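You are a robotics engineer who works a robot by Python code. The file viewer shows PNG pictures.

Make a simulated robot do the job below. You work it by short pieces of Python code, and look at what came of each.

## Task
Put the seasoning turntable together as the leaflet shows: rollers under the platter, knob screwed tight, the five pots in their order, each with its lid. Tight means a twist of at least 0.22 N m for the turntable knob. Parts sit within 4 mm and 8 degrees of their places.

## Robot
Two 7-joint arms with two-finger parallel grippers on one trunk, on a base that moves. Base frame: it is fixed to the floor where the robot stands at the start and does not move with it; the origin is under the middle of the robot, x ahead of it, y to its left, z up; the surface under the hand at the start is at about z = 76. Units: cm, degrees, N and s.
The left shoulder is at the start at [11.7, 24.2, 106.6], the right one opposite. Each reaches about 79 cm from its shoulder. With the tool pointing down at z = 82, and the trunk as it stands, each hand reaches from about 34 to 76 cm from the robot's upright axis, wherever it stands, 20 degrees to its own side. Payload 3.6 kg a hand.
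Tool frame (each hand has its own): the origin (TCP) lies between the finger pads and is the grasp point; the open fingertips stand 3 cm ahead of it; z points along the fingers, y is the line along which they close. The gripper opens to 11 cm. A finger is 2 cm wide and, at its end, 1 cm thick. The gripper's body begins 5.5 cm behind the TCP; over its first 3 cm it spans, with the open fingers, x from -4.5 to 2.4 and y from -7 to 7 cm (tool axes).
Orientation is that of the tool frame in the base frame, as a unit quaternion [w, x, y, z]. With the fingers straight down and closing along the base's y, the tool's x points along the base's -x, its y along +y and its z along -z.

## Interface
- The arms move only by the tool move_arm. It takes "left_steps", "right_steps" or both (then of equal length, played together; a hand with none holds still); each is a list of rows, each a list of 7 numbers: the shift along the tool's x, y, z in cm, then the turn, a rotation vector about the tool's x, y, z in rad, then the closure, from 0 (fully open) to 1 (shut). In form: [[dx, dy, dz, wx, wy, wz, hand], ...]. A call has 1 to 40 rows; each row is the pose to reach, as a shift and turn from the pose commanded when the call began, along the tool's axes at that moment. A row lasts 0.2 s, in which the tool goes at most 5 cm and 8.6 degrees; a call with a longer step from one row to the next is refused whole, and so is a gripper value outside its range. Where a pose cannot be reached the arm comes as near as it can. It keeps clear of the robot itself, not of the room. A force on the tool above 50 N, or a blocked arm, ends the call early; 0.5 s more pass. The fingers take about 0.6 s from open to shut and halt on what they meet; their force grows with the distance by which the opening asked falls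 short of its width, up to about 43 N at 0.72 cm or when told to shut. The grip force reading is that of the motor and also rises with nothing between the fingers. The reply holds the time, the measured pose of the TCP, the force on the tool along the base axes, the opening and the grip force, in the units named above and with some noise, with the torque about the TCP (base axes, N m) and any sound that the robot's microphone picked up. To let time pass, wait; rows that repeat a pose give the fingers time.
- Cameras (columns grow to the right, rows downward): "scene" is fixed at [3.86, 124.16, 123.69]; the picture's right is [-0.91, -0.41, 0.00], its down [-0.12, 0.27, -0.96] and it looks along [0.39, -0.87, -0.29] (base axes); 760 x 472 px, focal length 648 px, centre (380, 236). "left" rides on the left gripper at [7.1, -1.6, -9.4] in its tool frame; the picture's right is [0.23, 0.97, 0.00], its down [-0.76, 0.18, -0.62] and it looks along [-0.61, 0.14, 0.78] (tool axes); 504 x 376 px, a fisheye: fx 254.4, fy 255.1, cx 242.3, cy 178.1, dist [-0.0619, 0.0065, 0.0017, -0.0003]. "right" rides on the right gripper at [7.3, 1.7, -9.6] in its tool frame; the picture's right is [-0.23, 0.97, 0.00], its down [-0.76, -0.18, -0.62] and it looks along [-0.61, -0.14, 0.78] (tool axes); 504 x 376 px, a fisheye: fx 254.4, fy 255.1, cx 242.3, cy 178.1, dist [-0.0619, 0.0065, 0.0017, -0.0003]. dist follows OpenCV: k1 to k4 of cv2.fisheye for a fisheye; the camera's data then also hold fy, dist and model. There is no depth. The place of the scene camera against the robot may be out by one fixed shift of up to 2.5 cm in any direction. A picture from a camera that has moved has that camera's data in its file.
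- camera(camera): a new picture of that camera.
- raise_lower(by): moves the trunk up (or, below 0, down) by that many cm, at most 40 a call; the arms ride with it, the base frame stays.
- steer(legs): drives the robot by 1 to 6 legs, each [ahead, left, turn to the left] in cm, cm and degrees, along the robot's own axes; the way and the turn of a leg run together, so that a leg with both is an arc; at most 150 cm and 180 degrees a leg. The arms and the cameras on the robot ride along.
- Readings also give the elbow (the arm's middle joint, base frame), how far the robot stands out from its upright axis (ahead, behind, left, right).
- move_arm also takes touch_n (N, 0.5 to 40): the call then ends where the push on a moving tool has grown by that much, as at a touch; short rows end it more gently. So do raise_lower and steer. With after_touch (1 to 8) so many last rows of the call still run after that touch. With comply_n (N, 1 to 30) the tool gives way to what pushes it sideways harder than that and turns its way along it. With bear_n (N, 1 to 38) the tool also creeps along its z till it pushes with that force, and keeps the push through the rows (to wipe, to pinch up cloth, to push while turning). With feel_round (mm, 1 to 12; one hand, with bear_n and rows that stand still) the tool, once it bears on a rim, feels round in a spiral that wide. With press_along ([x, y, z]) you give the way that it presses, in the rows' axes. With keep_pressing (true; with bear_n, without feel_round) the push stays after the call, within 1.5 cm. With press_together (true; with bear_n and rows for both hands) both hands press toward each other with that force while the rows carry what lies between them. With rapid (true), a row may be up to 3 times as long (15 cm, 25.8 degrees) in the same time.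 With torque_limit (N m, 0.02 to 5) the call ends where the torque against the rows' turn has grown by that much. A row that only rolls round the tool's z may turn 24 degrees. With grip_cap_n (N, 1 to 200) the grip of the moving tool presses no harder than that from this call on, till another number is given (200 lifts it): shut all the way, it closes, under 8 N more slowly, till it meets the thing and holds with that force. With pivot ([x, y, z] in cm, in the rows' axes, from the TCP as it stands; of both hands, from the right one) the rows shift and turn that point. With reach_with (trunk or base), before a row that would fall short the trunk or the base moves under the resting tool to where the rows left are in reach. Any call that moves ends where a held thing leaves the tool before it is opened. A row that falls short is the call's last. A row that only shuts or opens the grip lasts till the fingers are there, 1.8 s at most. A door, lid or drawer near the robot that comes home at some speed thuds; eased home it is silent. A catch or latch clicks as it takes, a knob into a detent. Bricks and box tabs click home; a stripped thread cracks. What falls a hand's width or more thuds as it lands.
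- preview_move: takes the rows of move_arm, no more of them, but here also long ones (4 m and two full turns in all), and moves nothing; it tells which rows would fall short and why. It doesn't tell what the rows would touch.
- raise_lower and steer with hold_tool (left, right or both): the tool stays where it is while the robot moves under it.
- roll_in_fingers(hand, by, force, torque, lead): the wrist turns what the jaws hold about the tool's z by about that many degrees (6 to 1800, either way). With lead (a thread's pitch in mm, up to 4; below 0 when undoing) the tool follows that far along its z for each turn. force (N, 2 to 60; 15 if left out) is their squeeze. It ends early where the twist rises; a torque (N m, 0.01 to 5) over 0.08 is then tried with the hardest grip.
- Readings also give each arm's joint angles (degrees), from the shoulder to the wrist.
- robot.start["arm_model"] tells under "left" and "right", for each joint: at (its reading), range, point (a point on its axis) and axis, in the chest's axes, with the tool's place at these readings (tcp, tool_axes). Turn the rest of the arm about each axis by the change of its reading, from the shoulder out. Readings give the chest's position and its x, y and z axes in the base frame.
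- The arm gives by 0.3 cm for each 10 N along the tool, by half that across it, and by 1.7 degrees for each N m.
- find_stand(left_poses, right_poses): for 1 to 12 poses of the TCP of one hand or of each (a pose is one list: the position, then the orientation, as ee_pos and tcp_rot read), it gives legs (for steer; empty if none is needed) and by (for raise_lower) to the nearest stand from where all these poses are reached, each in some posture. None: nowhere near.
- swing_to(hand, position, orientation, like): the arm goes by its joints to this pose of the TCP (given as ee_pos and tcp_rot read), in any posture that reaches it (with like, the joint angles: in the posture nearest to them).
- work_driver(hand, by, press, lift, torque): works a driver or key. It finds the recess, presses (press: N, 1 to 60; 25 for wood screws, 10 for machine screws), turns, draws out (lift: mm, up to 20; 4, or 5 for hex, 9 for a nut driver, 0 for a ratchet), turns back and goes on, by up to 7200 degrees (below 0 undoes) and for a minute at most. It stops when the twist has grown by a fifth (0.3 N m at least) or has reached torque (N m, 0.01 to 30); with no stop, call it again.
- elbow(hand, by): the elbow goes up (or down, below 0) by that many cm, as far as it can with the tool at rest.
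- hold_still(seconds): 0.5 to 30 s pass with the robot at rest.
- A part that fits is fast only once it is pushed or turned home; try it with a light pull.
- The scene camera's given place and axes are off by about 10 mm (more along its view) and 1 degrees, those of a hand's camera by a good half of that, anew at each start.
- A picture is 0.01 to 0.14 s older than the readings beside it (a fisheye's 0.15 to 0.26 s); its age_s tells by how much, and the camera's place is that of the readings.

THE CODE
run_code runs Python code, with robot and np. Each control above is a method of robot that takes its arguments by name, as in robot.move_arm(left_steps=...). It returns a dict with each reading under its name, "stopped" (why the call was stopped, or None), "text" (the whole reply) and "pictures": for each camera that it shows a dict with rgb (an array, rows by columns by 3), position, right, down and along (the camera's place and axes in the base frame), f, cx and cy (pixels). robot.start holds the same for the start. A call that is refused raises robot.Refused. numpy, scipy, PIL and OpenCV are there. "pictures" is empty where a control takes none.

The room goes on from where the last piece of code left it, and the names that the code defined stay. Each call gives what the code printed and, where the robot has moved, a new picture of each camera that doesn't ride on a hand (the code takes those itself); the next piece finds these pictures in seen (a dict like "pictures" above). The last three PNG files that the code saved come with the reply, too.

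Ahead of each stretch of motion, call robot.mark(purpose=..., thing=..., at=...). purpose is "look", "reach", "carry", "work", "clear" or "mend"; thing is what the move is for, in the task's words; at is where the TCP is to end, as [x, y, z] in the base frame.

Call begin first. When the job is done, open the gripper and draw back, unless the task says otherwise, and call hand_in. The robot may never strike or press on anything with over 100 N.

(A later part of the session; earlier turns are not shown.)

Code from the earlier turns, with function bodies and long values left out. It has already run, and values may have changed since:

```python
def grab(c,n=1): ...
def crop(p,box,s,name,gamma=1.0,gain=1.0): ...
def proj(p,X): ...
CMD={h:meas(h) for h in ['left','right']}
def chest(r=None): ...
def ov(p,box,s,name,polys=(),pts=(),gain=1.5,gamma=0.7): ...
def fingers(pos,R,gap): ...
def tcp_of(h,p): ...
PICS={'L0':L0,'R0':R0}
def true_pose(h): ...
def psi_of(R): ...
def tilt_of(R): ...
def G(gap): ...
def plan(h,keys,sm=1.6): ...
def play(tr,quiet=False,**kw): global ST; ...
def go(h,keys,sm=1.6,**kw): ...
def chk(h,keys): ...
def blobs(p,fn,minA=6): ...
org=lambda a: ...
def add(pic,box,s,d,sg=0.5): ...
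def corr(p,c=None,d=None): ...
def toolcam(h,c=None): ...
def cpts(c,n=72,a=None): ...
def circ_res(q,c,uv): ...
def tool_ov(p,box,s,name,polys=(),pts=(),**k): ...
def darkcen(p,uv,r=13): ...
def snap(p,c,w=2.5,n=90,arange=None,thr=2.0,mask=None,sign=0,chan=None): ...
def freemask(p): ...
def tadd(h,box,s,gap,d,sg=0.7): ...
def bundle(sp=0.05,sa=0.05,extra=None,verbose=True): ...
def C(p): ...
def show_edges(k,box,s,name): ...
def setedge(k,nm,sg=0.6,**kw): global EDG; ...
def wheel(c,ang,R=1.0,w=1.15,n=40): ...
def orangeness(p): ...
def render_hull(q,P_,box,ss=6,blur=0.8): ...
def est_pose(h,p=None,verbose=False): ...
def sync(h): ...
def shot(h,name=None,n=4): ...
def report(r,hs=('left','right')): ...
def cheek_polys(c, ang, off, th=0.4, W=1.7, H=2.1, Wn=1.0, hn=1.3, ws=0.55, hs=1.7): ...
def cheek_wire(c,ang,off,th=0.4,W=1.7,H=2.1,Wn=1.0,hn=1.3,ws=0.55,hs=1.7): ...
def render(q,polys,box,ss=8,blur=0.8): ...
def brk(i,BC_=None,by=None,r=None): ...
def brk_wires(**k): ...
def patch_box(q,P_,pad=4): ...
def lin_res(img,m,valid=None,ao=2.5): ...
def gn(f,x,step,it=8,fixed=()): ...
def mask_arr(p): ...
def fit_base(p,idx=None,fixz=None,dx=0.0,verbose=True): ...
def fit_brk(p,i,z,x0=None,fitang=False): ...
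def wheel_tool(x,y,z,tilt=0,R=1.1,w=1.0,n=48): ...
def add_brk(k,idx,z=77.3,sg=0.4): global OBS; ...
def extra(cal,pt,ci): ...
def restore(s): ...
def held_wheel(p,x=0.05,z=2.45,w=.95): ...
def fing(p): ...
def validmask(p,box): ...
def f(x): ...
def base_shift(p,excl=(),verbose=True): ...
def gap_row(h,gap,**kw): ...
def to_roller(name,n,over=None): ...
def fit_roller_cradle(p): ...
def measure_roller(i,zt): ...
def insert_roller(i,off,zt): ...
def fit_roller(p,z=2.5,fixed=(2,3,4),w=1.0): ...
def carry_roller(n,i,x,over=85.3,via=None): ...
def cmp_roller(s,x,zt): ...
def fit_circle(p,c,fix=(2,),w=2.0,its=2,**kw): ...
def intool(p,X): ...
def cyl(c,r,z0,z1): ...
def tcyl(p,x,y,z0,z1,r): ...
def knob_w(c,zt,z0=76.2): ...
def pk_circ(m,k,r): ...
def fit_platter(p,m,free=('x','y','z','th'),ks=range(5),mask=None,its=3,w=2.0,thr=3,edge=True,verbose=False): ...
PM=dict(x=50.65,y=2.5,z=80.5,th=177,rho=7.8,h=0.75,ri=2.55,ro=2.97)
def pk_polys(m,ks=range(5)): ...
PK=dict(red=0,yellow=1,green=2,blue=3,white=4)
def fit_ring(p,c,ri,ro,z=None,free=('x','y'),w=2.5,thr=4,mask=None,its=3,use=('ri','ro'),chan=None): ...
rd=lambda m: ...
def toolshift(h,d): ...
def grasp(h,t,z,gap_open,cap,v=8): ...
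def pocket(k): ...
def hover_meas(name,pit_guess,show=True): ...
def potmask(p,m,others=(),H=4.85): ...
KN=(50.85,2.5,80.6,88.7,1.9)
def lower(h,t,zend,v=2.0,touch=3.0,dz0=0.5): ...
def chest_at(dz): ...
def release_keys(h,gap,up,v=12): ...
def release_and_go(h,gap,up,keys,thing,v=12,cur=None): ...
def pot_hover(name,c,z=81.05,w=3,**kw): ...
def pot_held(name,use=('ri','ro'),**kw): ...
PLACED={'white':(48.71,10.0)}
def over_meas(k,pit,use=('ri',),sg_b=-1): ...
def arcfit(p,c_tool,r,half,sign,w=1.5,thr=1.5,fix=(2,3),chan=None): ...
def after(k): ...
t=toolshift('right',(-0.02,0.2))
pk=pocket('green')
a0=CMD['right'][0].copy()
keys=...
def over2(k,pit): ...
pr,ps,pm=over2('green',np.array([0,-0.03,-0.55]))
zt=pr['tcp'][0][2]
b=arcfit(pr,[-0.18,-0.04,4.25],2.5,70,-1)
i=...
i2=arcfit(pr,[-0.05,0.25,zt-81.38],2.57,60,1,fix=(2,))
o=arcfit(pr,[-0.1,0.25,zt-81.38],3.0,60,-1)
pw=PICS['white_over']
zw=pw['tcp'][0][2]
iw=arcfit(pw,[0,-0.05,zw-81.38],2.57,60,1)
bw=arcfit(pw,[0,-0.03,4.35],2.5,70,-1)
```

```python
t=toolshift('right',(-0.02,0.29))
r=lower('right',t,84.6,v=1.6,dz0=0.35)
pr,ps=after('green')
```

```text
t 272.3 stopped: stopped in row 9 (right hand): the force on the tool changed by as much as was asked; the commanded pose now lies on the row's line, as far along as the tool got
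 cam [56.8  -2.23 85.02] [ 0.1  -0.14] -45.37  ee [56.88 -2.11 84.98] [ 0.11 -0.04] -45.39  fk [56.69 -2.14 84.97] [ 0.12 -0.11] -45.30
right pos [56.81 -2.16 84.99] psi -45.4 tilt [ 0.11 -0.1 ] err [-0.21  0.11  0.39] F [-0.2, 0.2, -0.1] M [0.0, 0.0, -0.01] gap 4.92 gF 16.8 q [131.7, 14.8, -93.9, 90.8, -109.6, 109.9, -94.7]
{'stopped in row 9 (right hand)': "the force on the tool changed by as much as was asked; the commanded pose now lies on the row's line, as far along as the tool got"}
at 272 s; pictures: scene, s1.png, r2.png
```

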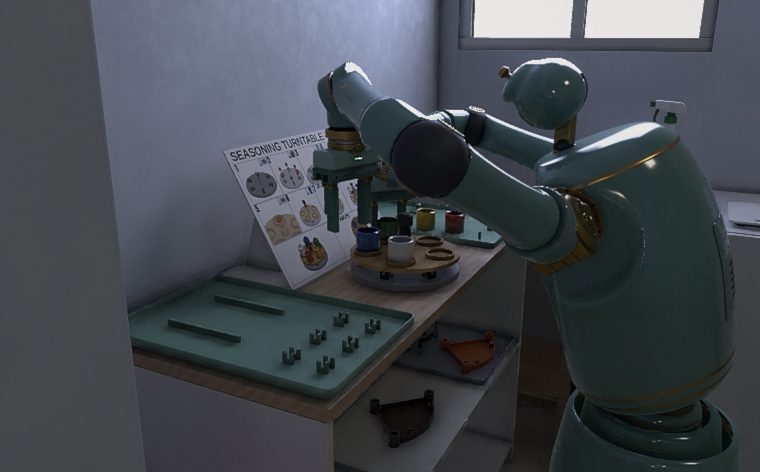

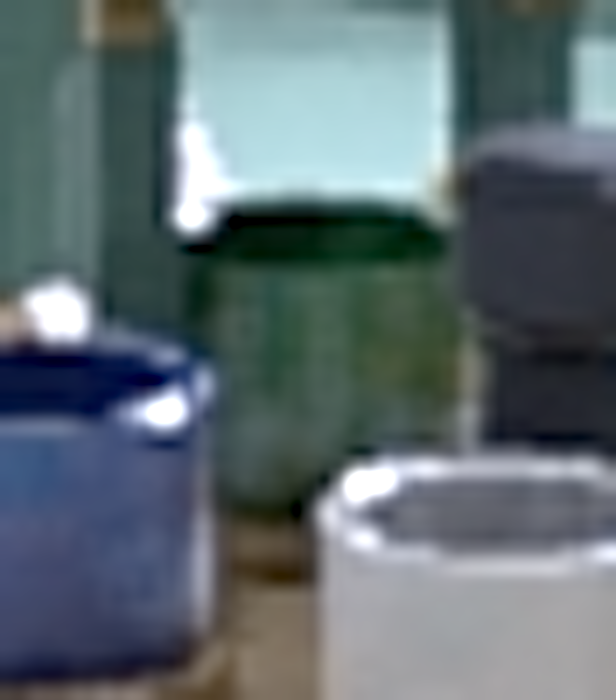

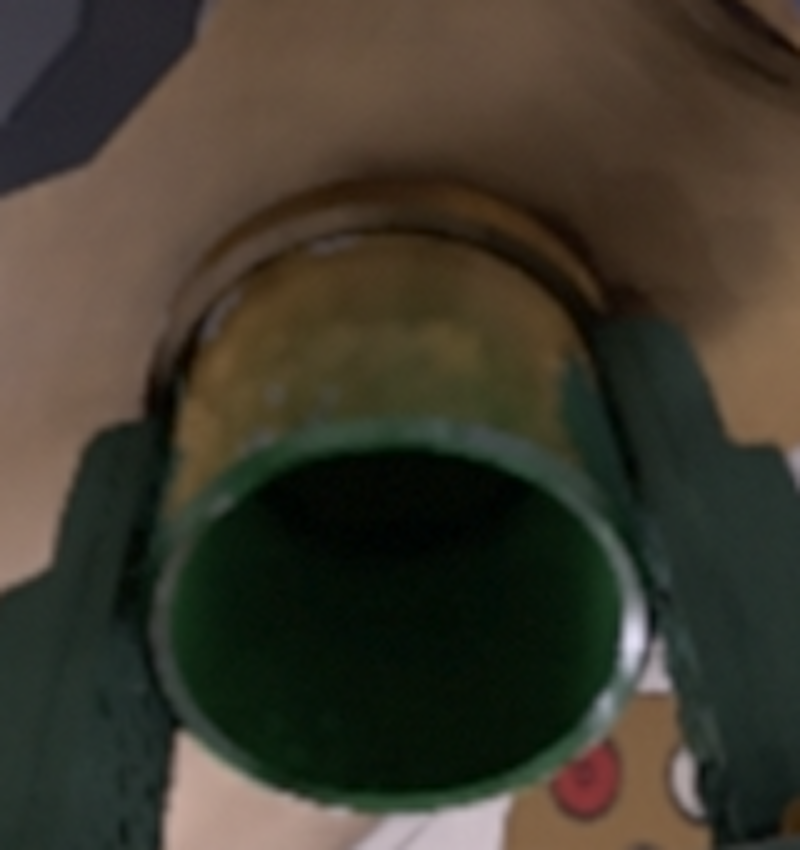

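```python
PLACED['green']=(56.9,-2.25)
a0=release_and_go('right',6.5,5,None,'green pot')
gx,gy=57.7,-29.1
robot.mark(purpose='reach',thing='yellow pot',at=[gx,gy,80.65])
keys=[dict(p=a0+[0,0,4.6],v=10),dict(p=a0+[0.1,-3.0,5.8],v=14,psi=-50),dict(p=[gx,gy+2,88.6],psi=-121,v=24,w=42,gap=7),dict(p=[gx,gy,85.7],psi=-128,v=12)]
print(chk('right',keys))
r=go('right',keys)
pr,m,it=pot_hover('yellow_hover',(gx,gy),use=('ri',))
```

```text
(15, 'every row is in reach')
t 276.3 stopped: None
 cam [ 57.69 -29.33  85.92] [-0.05 -0.08] -127.98  ee [ 57.84 -29.34  85.87] [0.1  0.05] -127.79  fk [ 57.72 -29.23  85.82] [-0.02 -0.05] -127.90
right pos [ 57.75 -29.31  85.88] psi -127.9 tilt [ 0.01 -0.02] err [ 0.05 -0.21  0.18] F [-0.3, 0.1, -0.1] M [-0.02, 0.03, 0.02] gap 6.94 gF 0.1 q [135.1, 55.2, -97.5, 102.1, -117.3, 118.9, -45.5]
{'x': 57.73, 'y': -29.2, 'z': 81.05, 'ri': 2.16, 'ro': 2.49} 60 0.08 [ 0.07 -0.09  4.83]
at 276 s; pictures: scene, r2.png, r1.png
```

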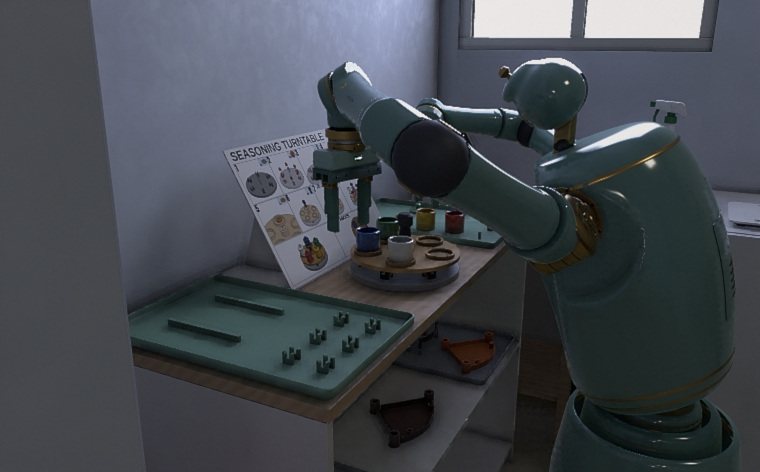

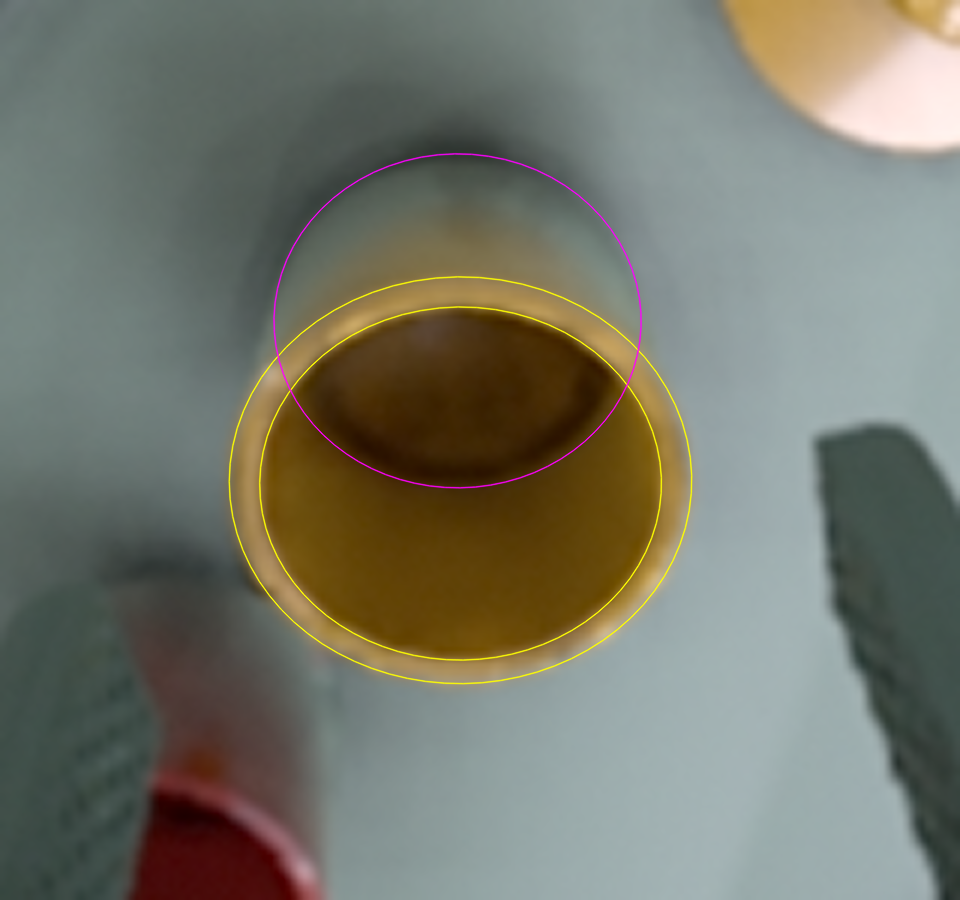

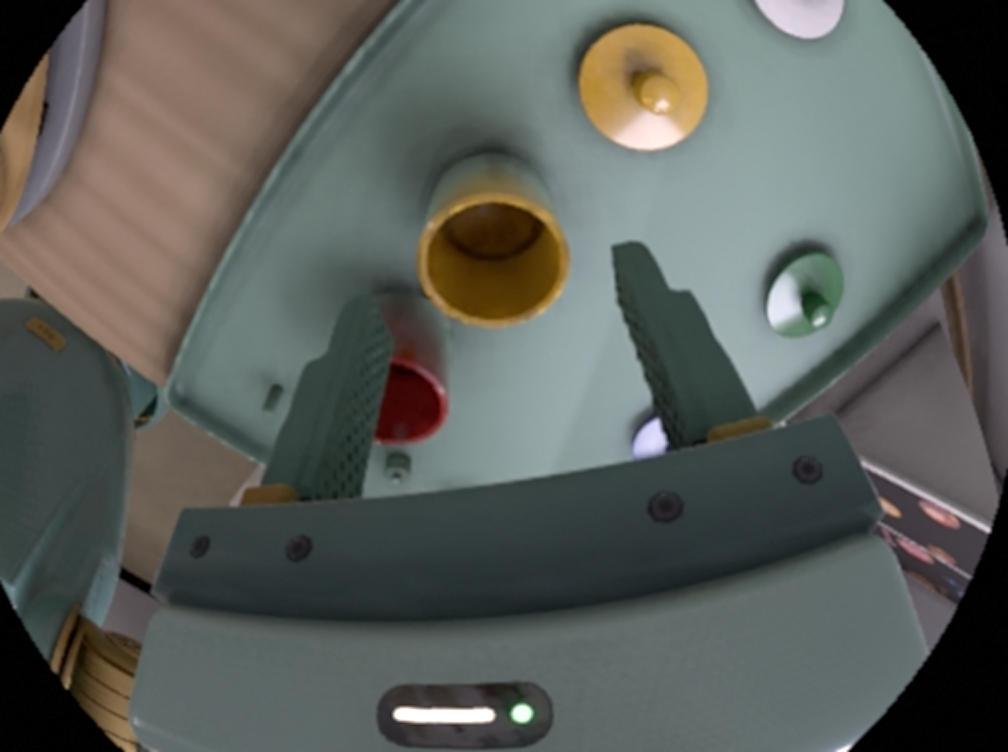

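```python
t=toolshift('right',(0.05,-0.09))
robot.mark(purpose='reach',thing='yellow pot',at=[57.73,-29.2,80.65])
r=grasp('right',t,80.56,6.4,20)
pr,m,PIT=pot_held('yellow_held',use=('ri',))
```

```text
t 278.9 stopped: None
 cam [ 57.69 -29.2   80.67] [-0.07  0.  ] -128.00  ee [ 57.66 -29.11  80.59] [-0.05  0.1 ] -127.95  fk [ 57.6  -29.16  80.67] [0.02 0.03] -127.97
right pos [ 57.66 -29.16  80.64] psi -128.0 tilt [-0.04  0.05] err [-0.   -0.15  0.08] F [1.2, 0.4, 2.2] M [0.02, 0.01, -0.02] gap 4.96 gF 17.1 q [128.0, 56.7, -97.2, 105.0, -118.7, 111.8, -40.5]
{'x': 57.99, 'y': -28.82, 'z': 81.62, 'ri': 2.16, 'ro': 2.49} 34 0.19 [ 0.47  0.06 -0.98]
at 279 s; pictures: scene, r2.png
```

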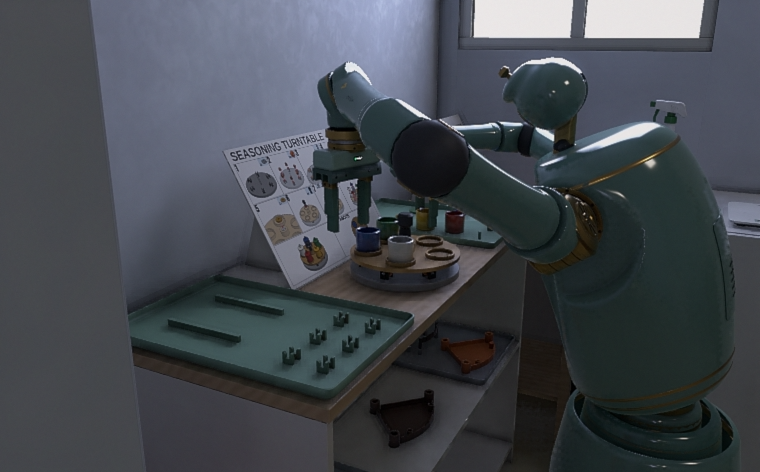

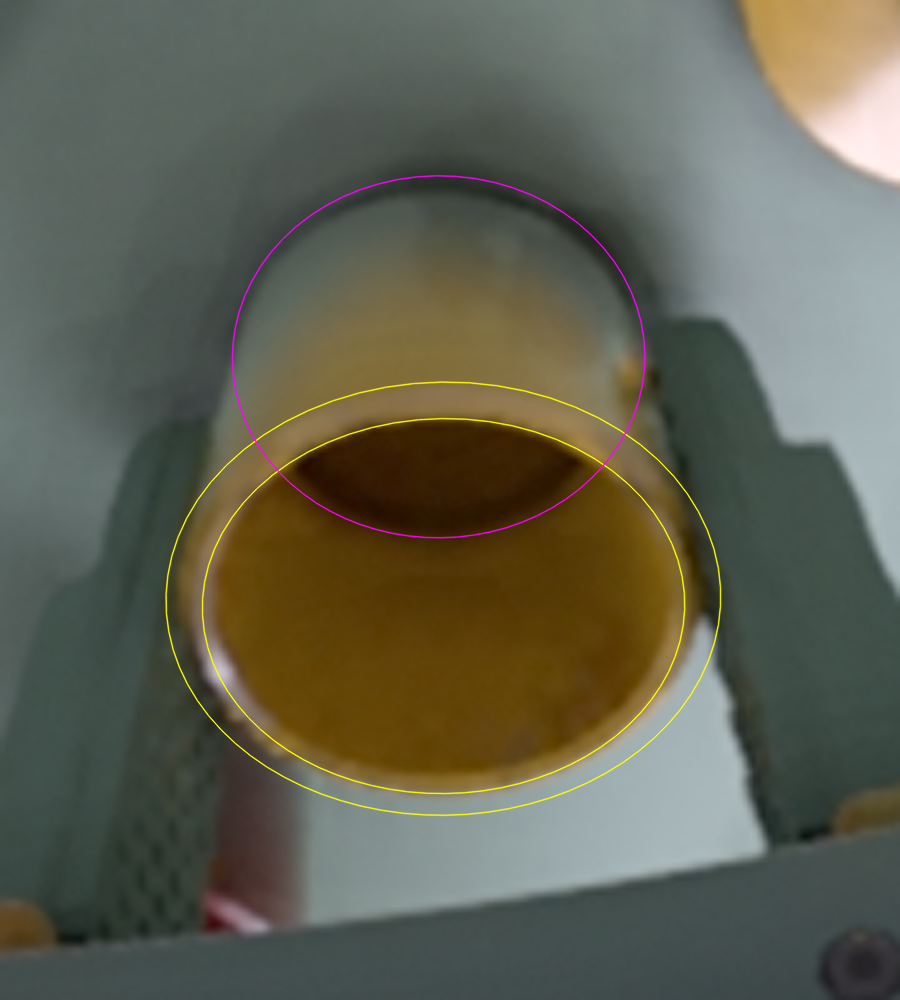

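```python
PM.update(x=50.8,y=2.48,th=177.4)
pk=pocket('yellow'); a0=CMD['right'][0].copy(); print(pk)
keys=[dict(p=a0+[0,0,4.5],v=12),dict(p=a0+[-1.2,2.5,7.6],v=16),dict(p=[48.6,-7.5,89.0],v=22,psi=-116),dict(p=[pk[0],pk[1],88.3],v=12,psi=-115),dict(p=[pk[0],pk[1],86.9],v=8)]
print(chk('right',keys))
robot.mark(purpose='carry',thing='yellow pot',at=[float(pk[0]),float(pk[1]),85.0])
r=go('right',keys)
pr,ps,pm=over2('yellow',np.array([0.1,-0.03,-0.45]))
```

```text
[48.06 -4.82]
(12, 'every row is in reach')
t 281.7 stopped: None
 cam [47.94 -5.07 86.87] [-0.11 -0.33] -114.88  ee [48.   -4.99 86.89] [-0.13 -0.22] -114.75  fk [47.91 -4.95 86.79] [-0.16 -0.24] -114.86
right pos [47.96 -5.01 86.86] psi -114.8 tilt [-0.13 -0.27] err [-0.1  -0.19 -0.04] F [0.2, 0.7, 0.1] M [-0.01, 0.0, 0.02] gap 4.96 gF 16.8 q [130.0, 22.8, -84.3, 112.7, -112.0, 117.2, -13.1]
bottom (array([ 0.1 , -0.06,  4.35]), np.float64(2.5), 39, 0.13)
[(0, 'ri', 41), (0, 'ro', 34), (1, 'ri', 13), (-1, None, 29)]
{'x': 50.64, 'y': 2.46, 'z': 80.58, 'th': 178.08, 'rho': 7.8, 'h': 0.8, 'ri': 2.57, 'ro': 3.01} 117 0.44
pocket in tool (model) [ 0.16 -0.04  5.48]
pocket in (array([ 0.17, -0.03,  5.48]), np.float64(2.57), 37, 0.24)
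pocket out base (array([ 0.05, -0.17,  6.28]), np.float64(3.0), 25, 0.19)
at 282 s; pictures: scene, r1.png, r2.png, s1.png
```

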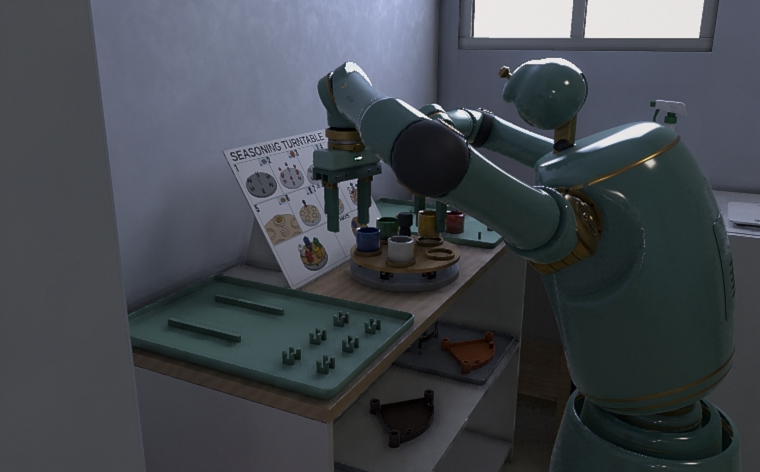

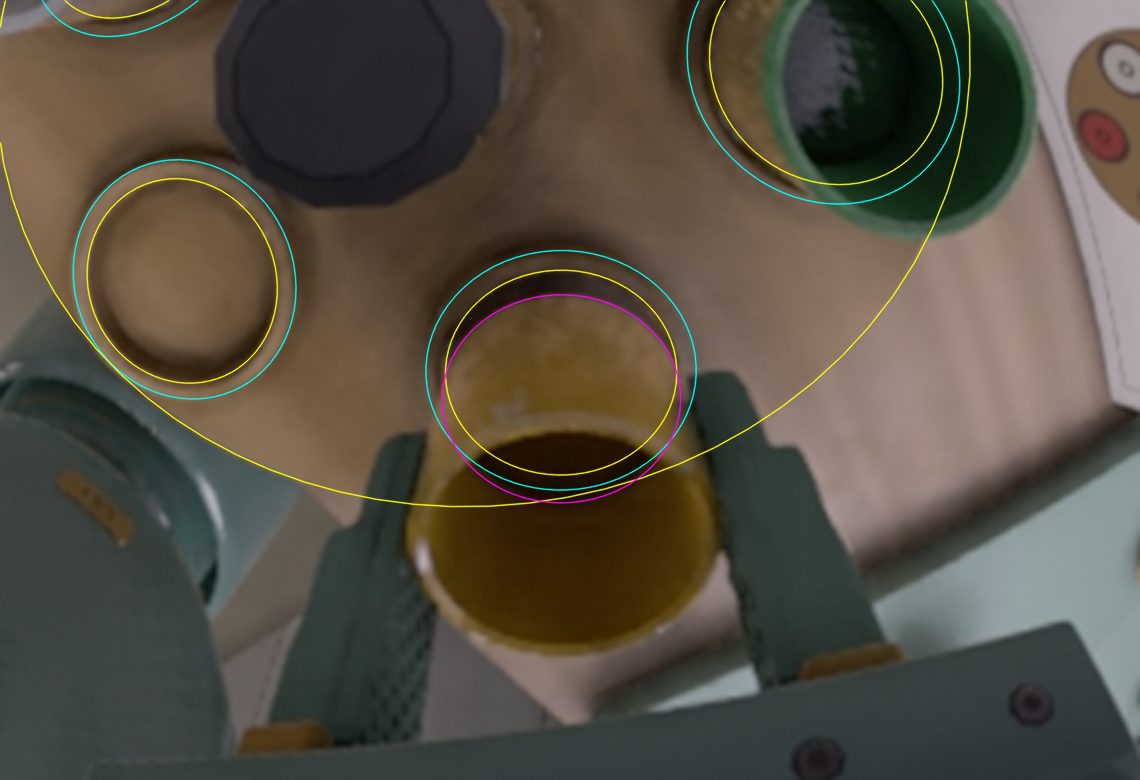

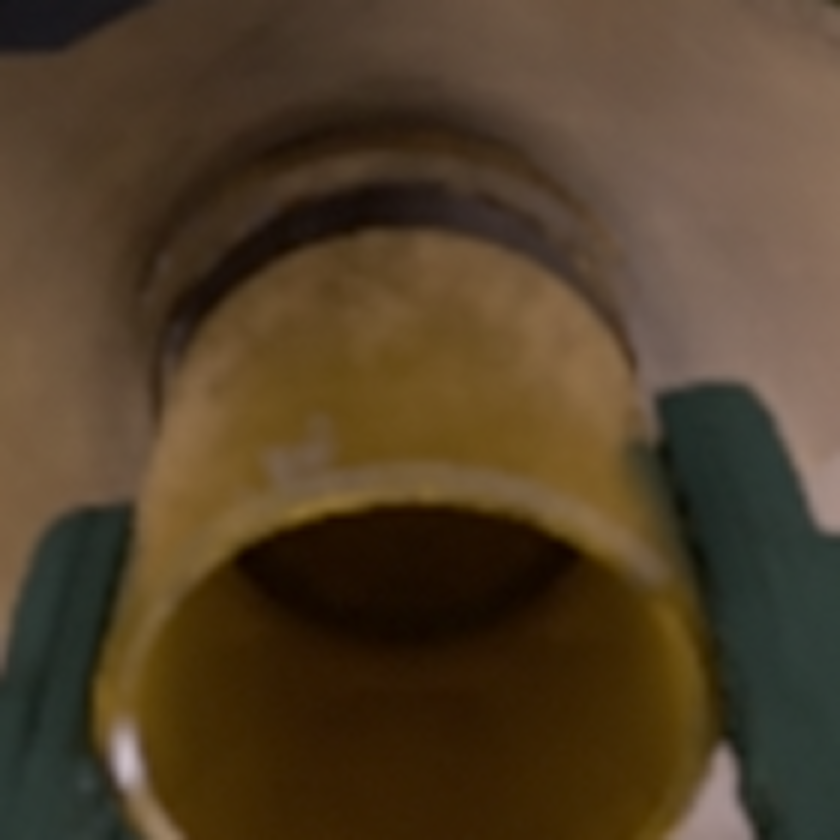

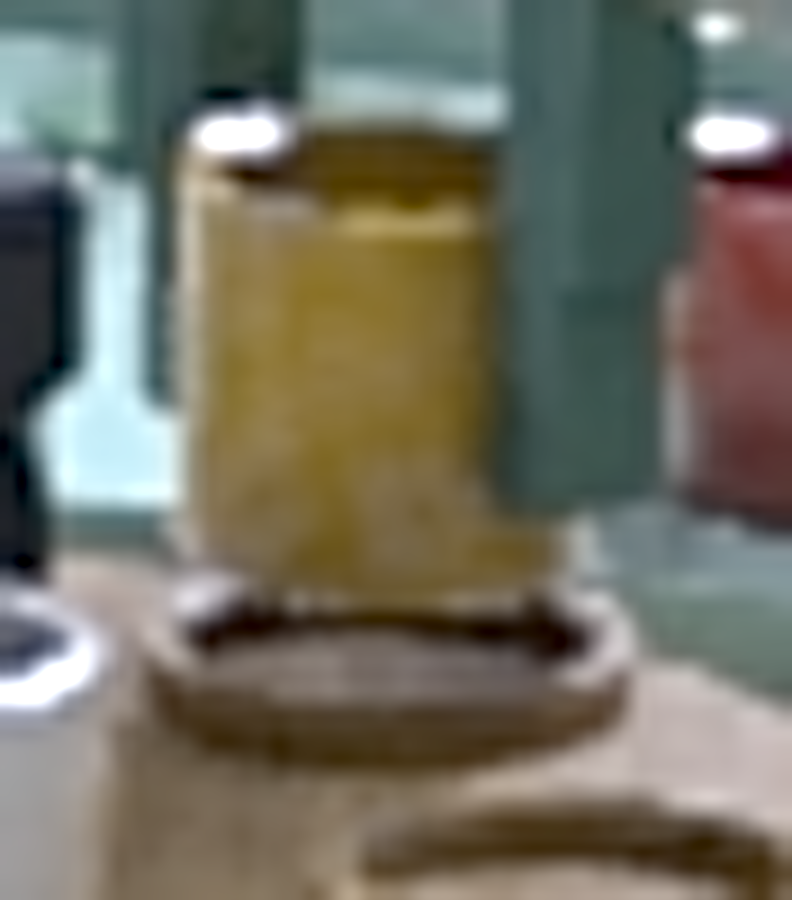

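```python
t=toolshift('right',(0.0,-0.01))
r=lower('right',t,84.75,v=1.6,dz0=0.4)
pr,ps=after('yellow')
```

```text
t 283.9 stopped: stopped in row 8 (right hand): the force on the tool changed by as much as was asked; the commanded pose now lies on the row's line, as far along as the tool got
 cam [48.04 -4.86 85.06] [-0.2  -0.29] -115.01  ee [48.18 -4.76 85.  ] [-0.13 -0.22] -114.75  fk [48.05 -4.88 85.04] [-0.13 -0.22] -115.00
right pos [48.1  -4.82 85.03] psi -114.9 tilt [-0.16 -0.25] err [ 0.05 -0.01  0.28] F [-0.2, -1.0, -0.4] M [-0.07, 0.02, 0.0] gap 4.96 gF 17.8 q [128.0, 22.8, -85.4, 113.5, -113.5, 115.5, -11.7]
{'stopped in row 8 (right hand)': "the force on the tool changed by as much as was asked; the commanded pose now lies on the row's line, as far along as the tool got"}
at 284 s; pictures: scene, s1.png, r2.png
```

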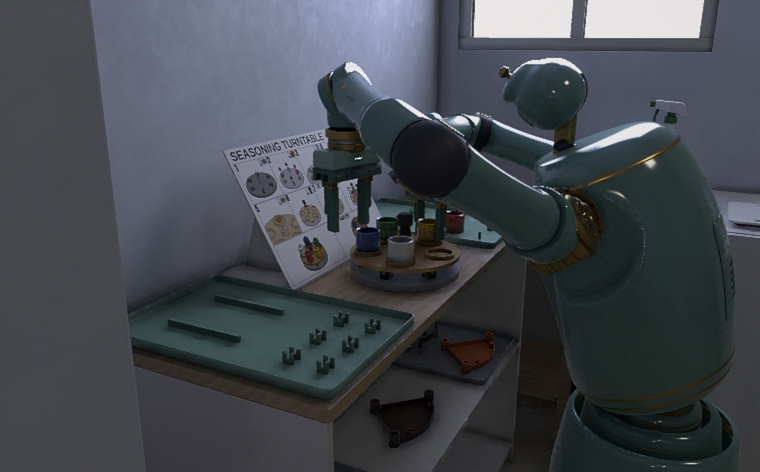

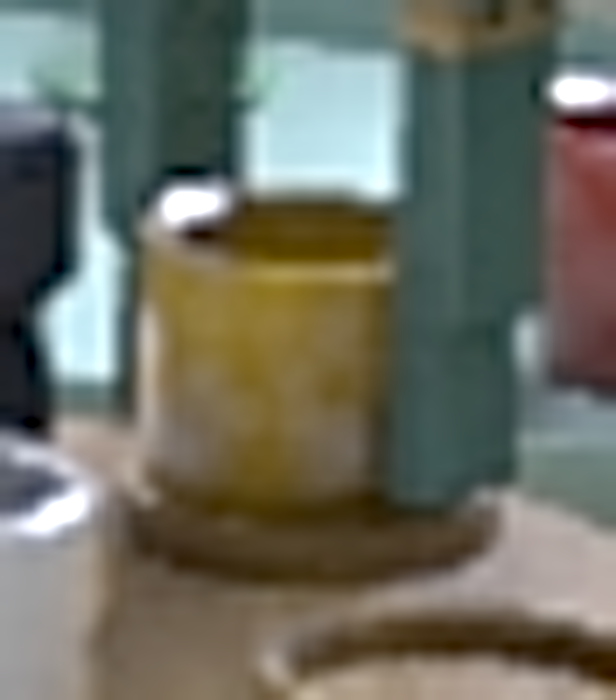

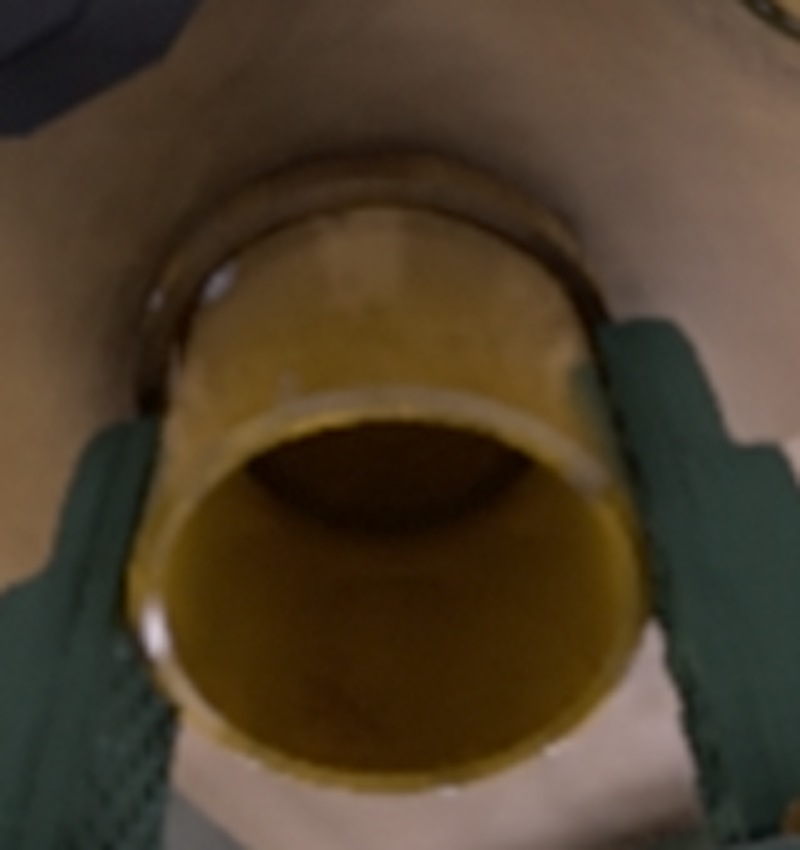

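```python
PLACED['yellow']=(48.1,-4.75)
a0=release_and_go('right',6.5,5,None,'yellow pot')
gx,gy=50.15,-29.75
robot.mark(purpose='reach',thing='red pot',at=[gx,gy,80.65])
keys=[dict(p=a0+[0,0,4.6],v=10),dict(p=a0+[0.1,-3.0,5.6],v=14,psi=-119),dict(p=[gx,gy+2,88.4],psi=-155,v=24,w=42,gap=7),dict(p=[gx,gy,85.7],psi=-160,v=12)]
print(chk('right',keys))
r=go('right',keys)
pr,m,it=pot_hover('red_hover',(gx,gy),use=('ri',))
```

```text
(11, 'every row is in reach')
t 287.1 stopped: None
 cam [ 50.25 -30.01  85.55] [-0.01  0.26] -159.97  ee [ 50.31 -29.91  85.52] [0.05 0.36] -159.96  fk [ 50.17 -29.85  85.52] [0.18 0.33] -159.92
right pos [ 50.25 -29.93  85.53] psi -160.0 tilt [0.06 0.31] err [ 0.1  -0.18 -0.17] F [0.7, -0.4, -0.6] M [0.04, 0.03, 0.05] gap 6.97 gF 0.0 q [132.5, 66.2, -90.5, 120.1, -118.9, 123.4, -7.9]
{'x': 50.25, 'y': -29.8, 'z': 81.05, 'ri': 2.16, 'ro': 2.49} 56 0.08 [ 0.03 -0.11  4.48]
at 287 s; pictures: scene, r2.png, r1.png
```

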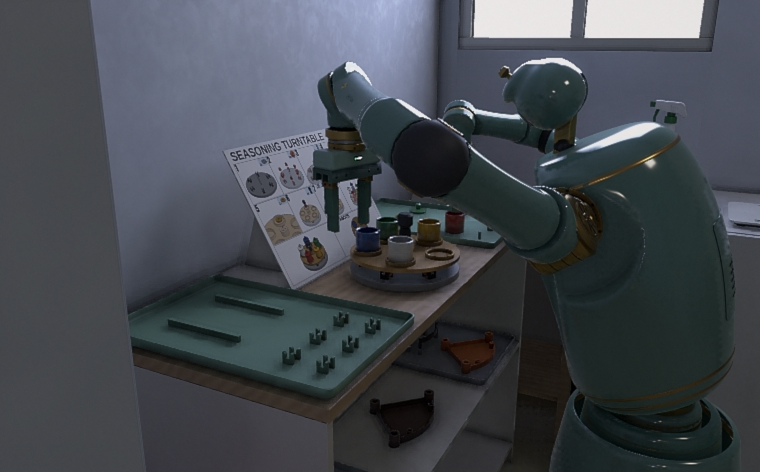

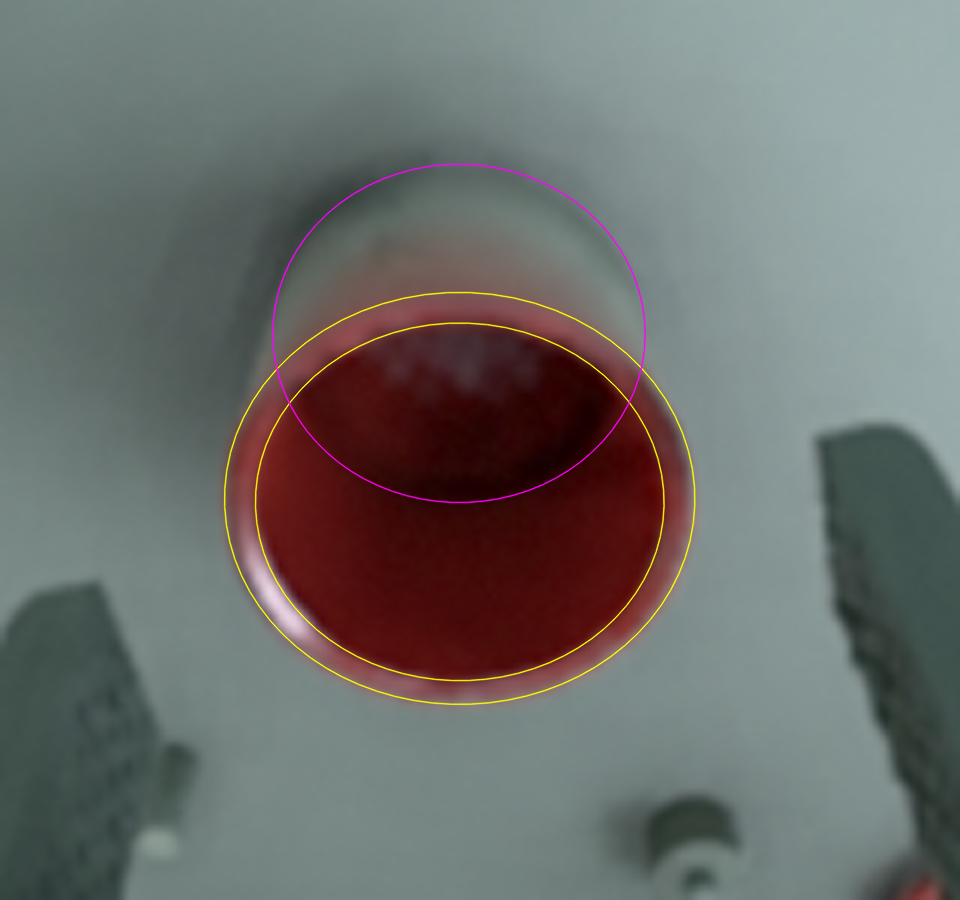

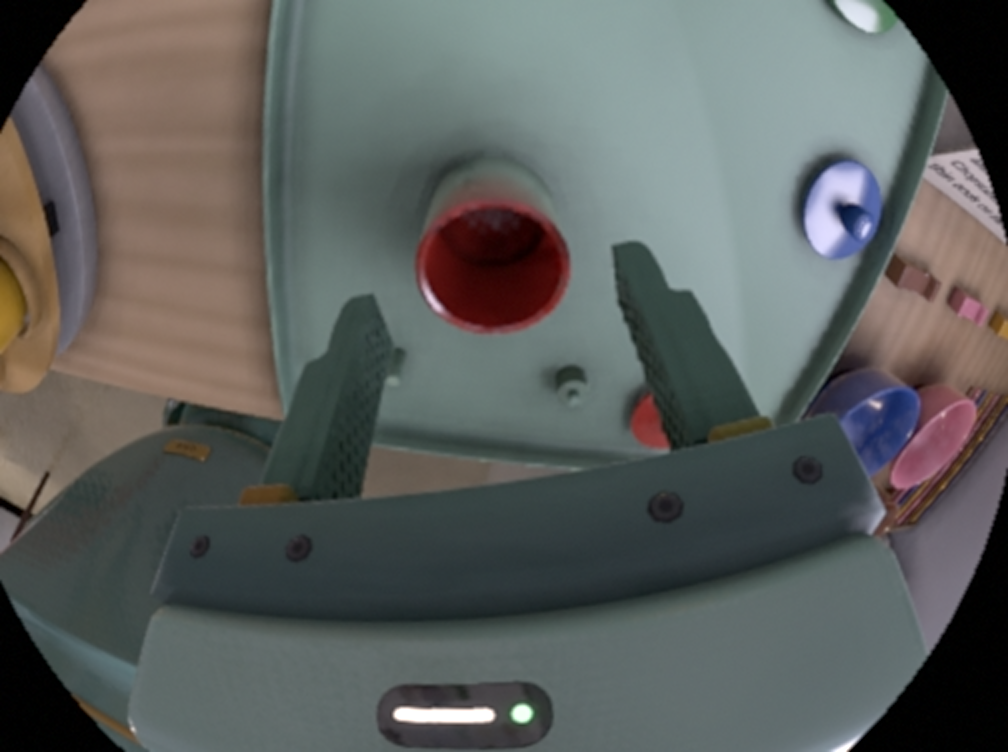

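```python
t=toolshift('right',(0.02,-0.09))
robot.mark(purpose='reach',thing='red pot',at=[50.25,-29.8,80.65])
r=grasp('right',t,80.78,6.4,20)
pr=shot('right','red_held'); a,R=pr['tcp']
m,nn,err=fit_ring(pr,a+R.apply([0.03,-0.03,-0.42]),2.16,2.49,free=('x','y','z'),w=2,use=('ri',)); PIT=intool(pr,np.array([m['x'],m['y'],m['z']])); print(PIT,nn,err)
crop(pr,(160,60,340,260),4,'r2.png',gain=1.3,gamma=0.8)
```

```text
t 289.6 stopped: None
 cam [ 50.09 -29.78  80.65] [0.27 0.39] -159.94  ee [ 50.23 -29.63  80.62] [0.15 0.49] -160.08  fk [ 50.12 -29.7   80.67] [0.36 0.46] -160.02
right pos [ 50.15 -29.7   80.64] psi -160.0 tilt [0.25 0.44] err [ 0.01 -0.05 -0.14] F [0.7, -0.6, -0.8] M [-0.01, 0.03, 0.03] gap 4.98 gF 17.1 q [125.1, 67.6, -91.1, 122.9, -120.8, 115.5, -2.8]
[ 0.16 -0.01 -0.56] 30 0.2
at 290 s; pictures: scene, r2.png
```

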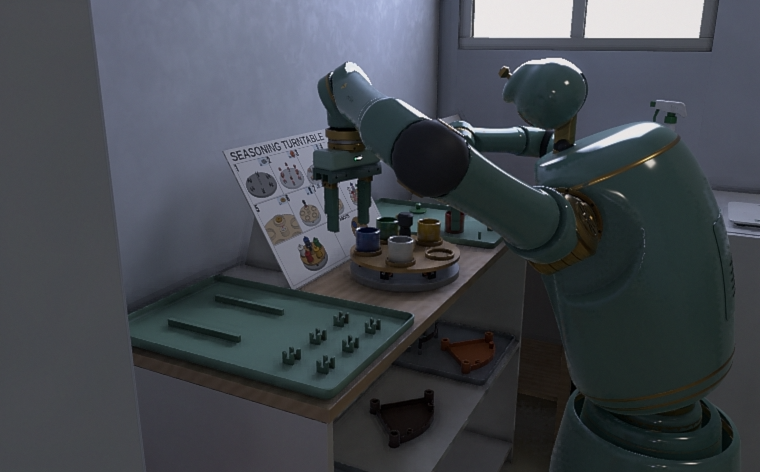

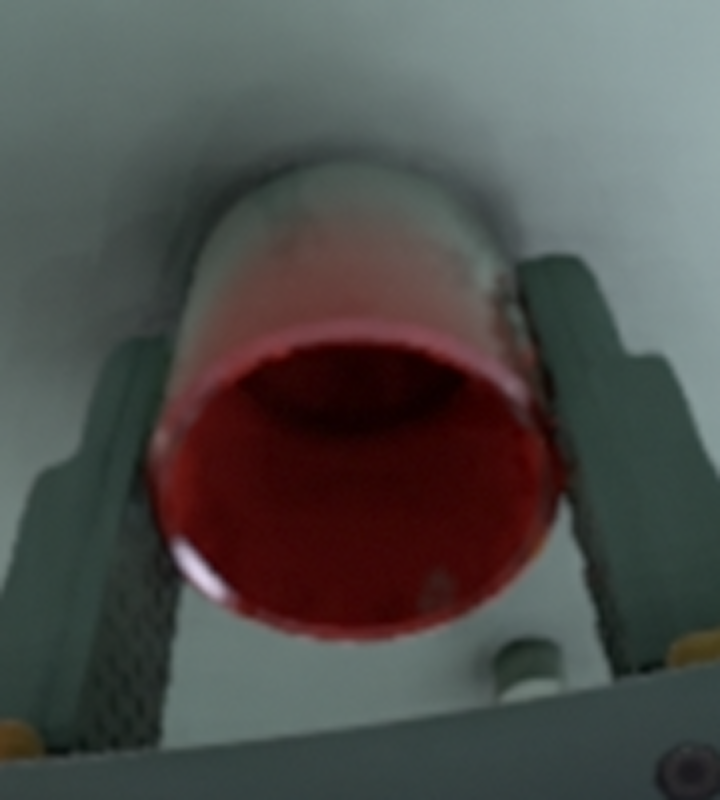

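```python
PM.update(x=50.75,y=2.48,th=177.9)
pk=pocket('red'); a0=CMD['right'][0].copy(); print(pk)
keys=[dict(p=a0+[0,0,4.0],v=12),dict(p=[47.0,-20,91.0],v=20,psi=-165),dict(p=[43.6,-9,92.0],v=22,psi=-173),dict(p=[pk[0]-0.05,pk[1]-0.8,91.5],v=18,psi=-180),dict(p=[pk[0]-0.05,pk[1],89.0],v=10),dict(p=[pk[0]-0.05,pk[1],87.0],v=8)]
print(chk('right',keys))
robot.mark(purpose='carry',thing='red pot',at=[float(pk[0]),float(pk[1]),85.0])
r=go('right',keys)
pr,ps,pm=over2('red',np.array([0.08,-0.03,-0.45]))
```

```text
[42.96  2.77]
(15, 'every row is in reach')
t 293.1 stopped: None
 cam [42.86  2.73 86.95] [0.03 0.14] -179.97  ee [42.92  2.73 87.02] [0.11 0.11] 179.89  fk [42.77  2.74 87.02] [0.12 0.2 ] -179.95
right pos [42.86  2.73 86.99] psi 180.0 tilt [0.09 0.14] err [-0.04 -0.03 -0.01] F [-0.3, 0.0, -0.6] M [-0.04, 0.01, -0.05] gap 4.97 gF 17.0 q [125.7, 7.5, -77.5, 110.9, -117.6, 122.5, 63.3]
bottom (array([-0.02, -0.05,  4.35]), np.float64(2.5), 40, 0.17)
[(0, 'ri', 15), (0, 'ro', 18), (-1, None, 15)]
{'x': 50.75, 'y': 2.47, 'z': 80.58, 'th': 177.2, 'rho': 7.8, 'h': 0.8, 'ri': 2.57, 'ro': 3.01} 48 0.25
pocket in tool (model) [ 0.08 -0.11  5.61]
pocket in (array([ 0.09, -0.09,  5.61]), np.float64(2.57), 39, 0.25)
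pocket out base (array([ 0.04, -0.12,  6.41]), np.float64(3.0), 21, 0.14)
at 293 s; pictures: scene, r1.png, r2.png, s1.png
```

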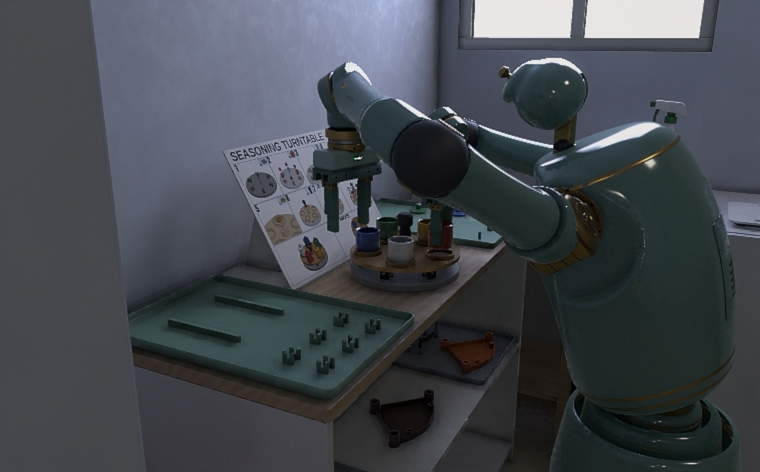

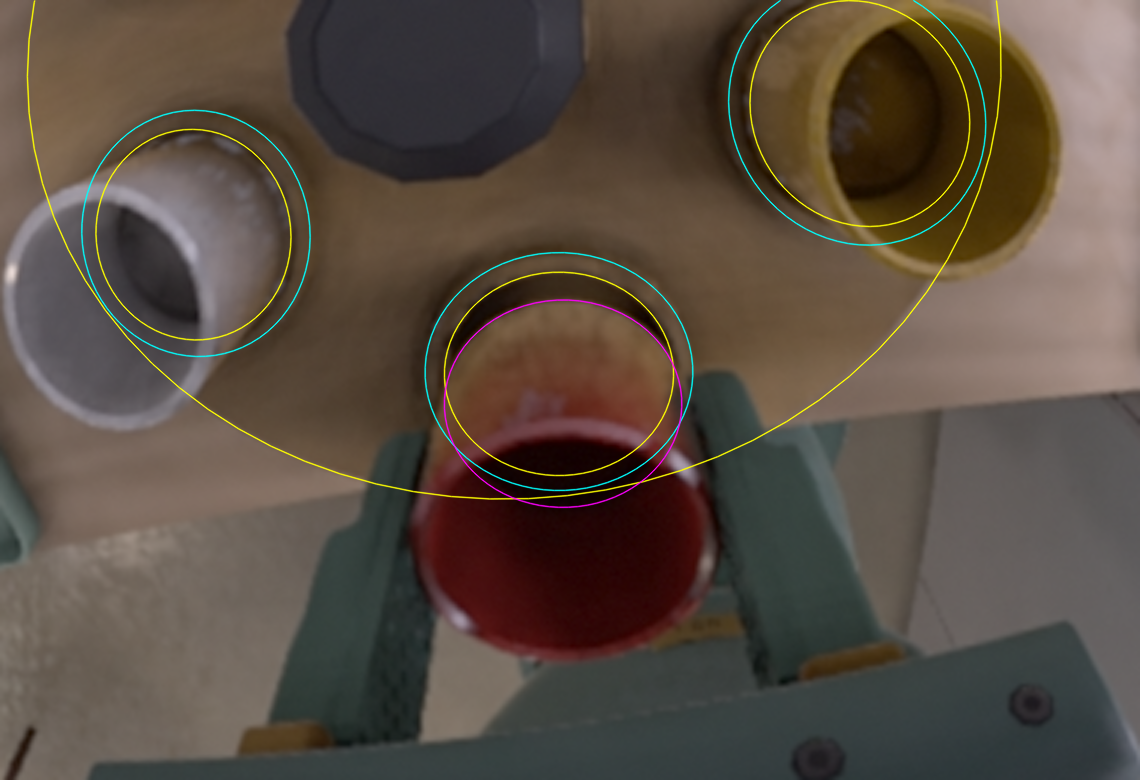

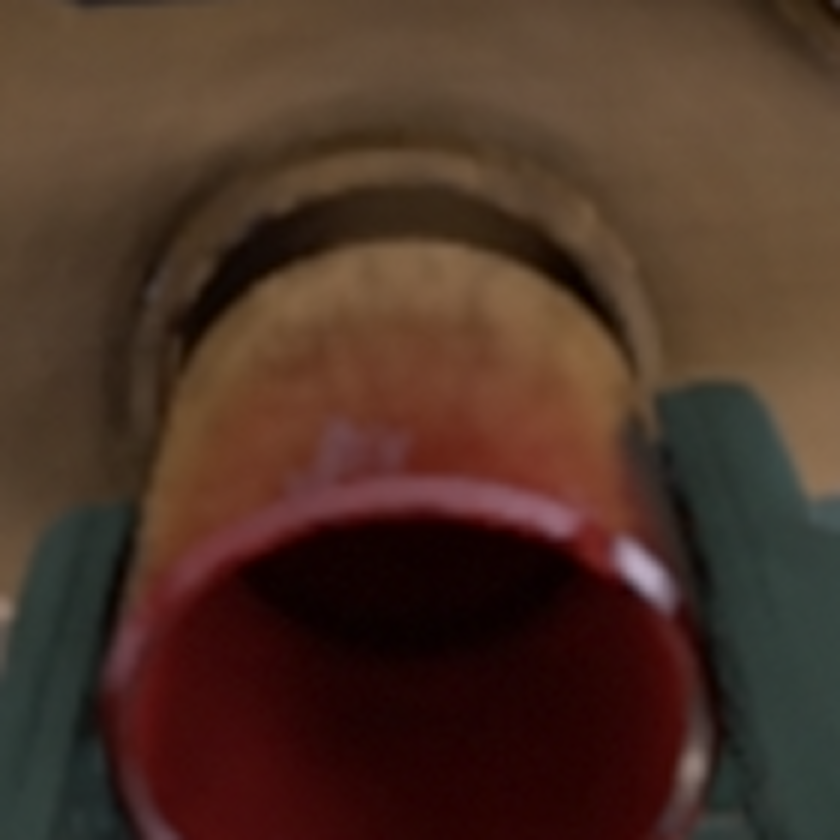

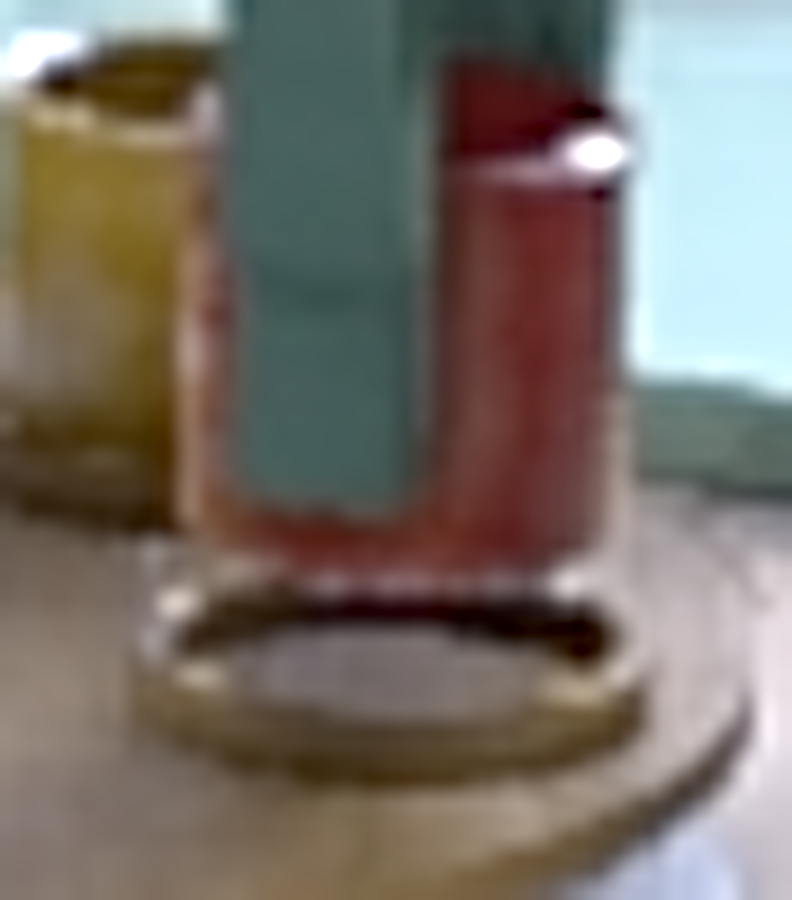

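```python
t=toolshift('right',(0.09,-0.04))
r=lower('right',t,84.75,v=1.6,dz0=0.4)
pr,ps=after('red')
```

```text
t 295.3 stopped: stopped in row 9 (right hand): the force on the tool changed by as much as was asked; the commanded pose now lies on the row's line, as far along as the tool got
 cam [43.03  2.71 85.22] [0.05 0.13] -179.99  ee [42.99  2.76 85.3 ] [0.   0.11] 179.89  fk [42.93  2.75 85.31] [0.15 0.22] -179.93
right pos [42.99  2.74 85.27] psi 180.0 tilt [0.05 0.15] err [-0.   -0.07  0.52] F [-1.5, 0.0, -0.6] M [0.0, 0.08, -0.02] gap 4.97 gF 16.8 q [123.8, 7.7, -79.0, 111.8, -119.0, 120.9, 64.3]
{'stopped in row 9 (right hand)': "the force on the tool changed by as much as was asked; the commanded pose now lies on the row's line, as far along as the tool got"}
at 295 s; pictures: scene, s1.png, r2.png
```

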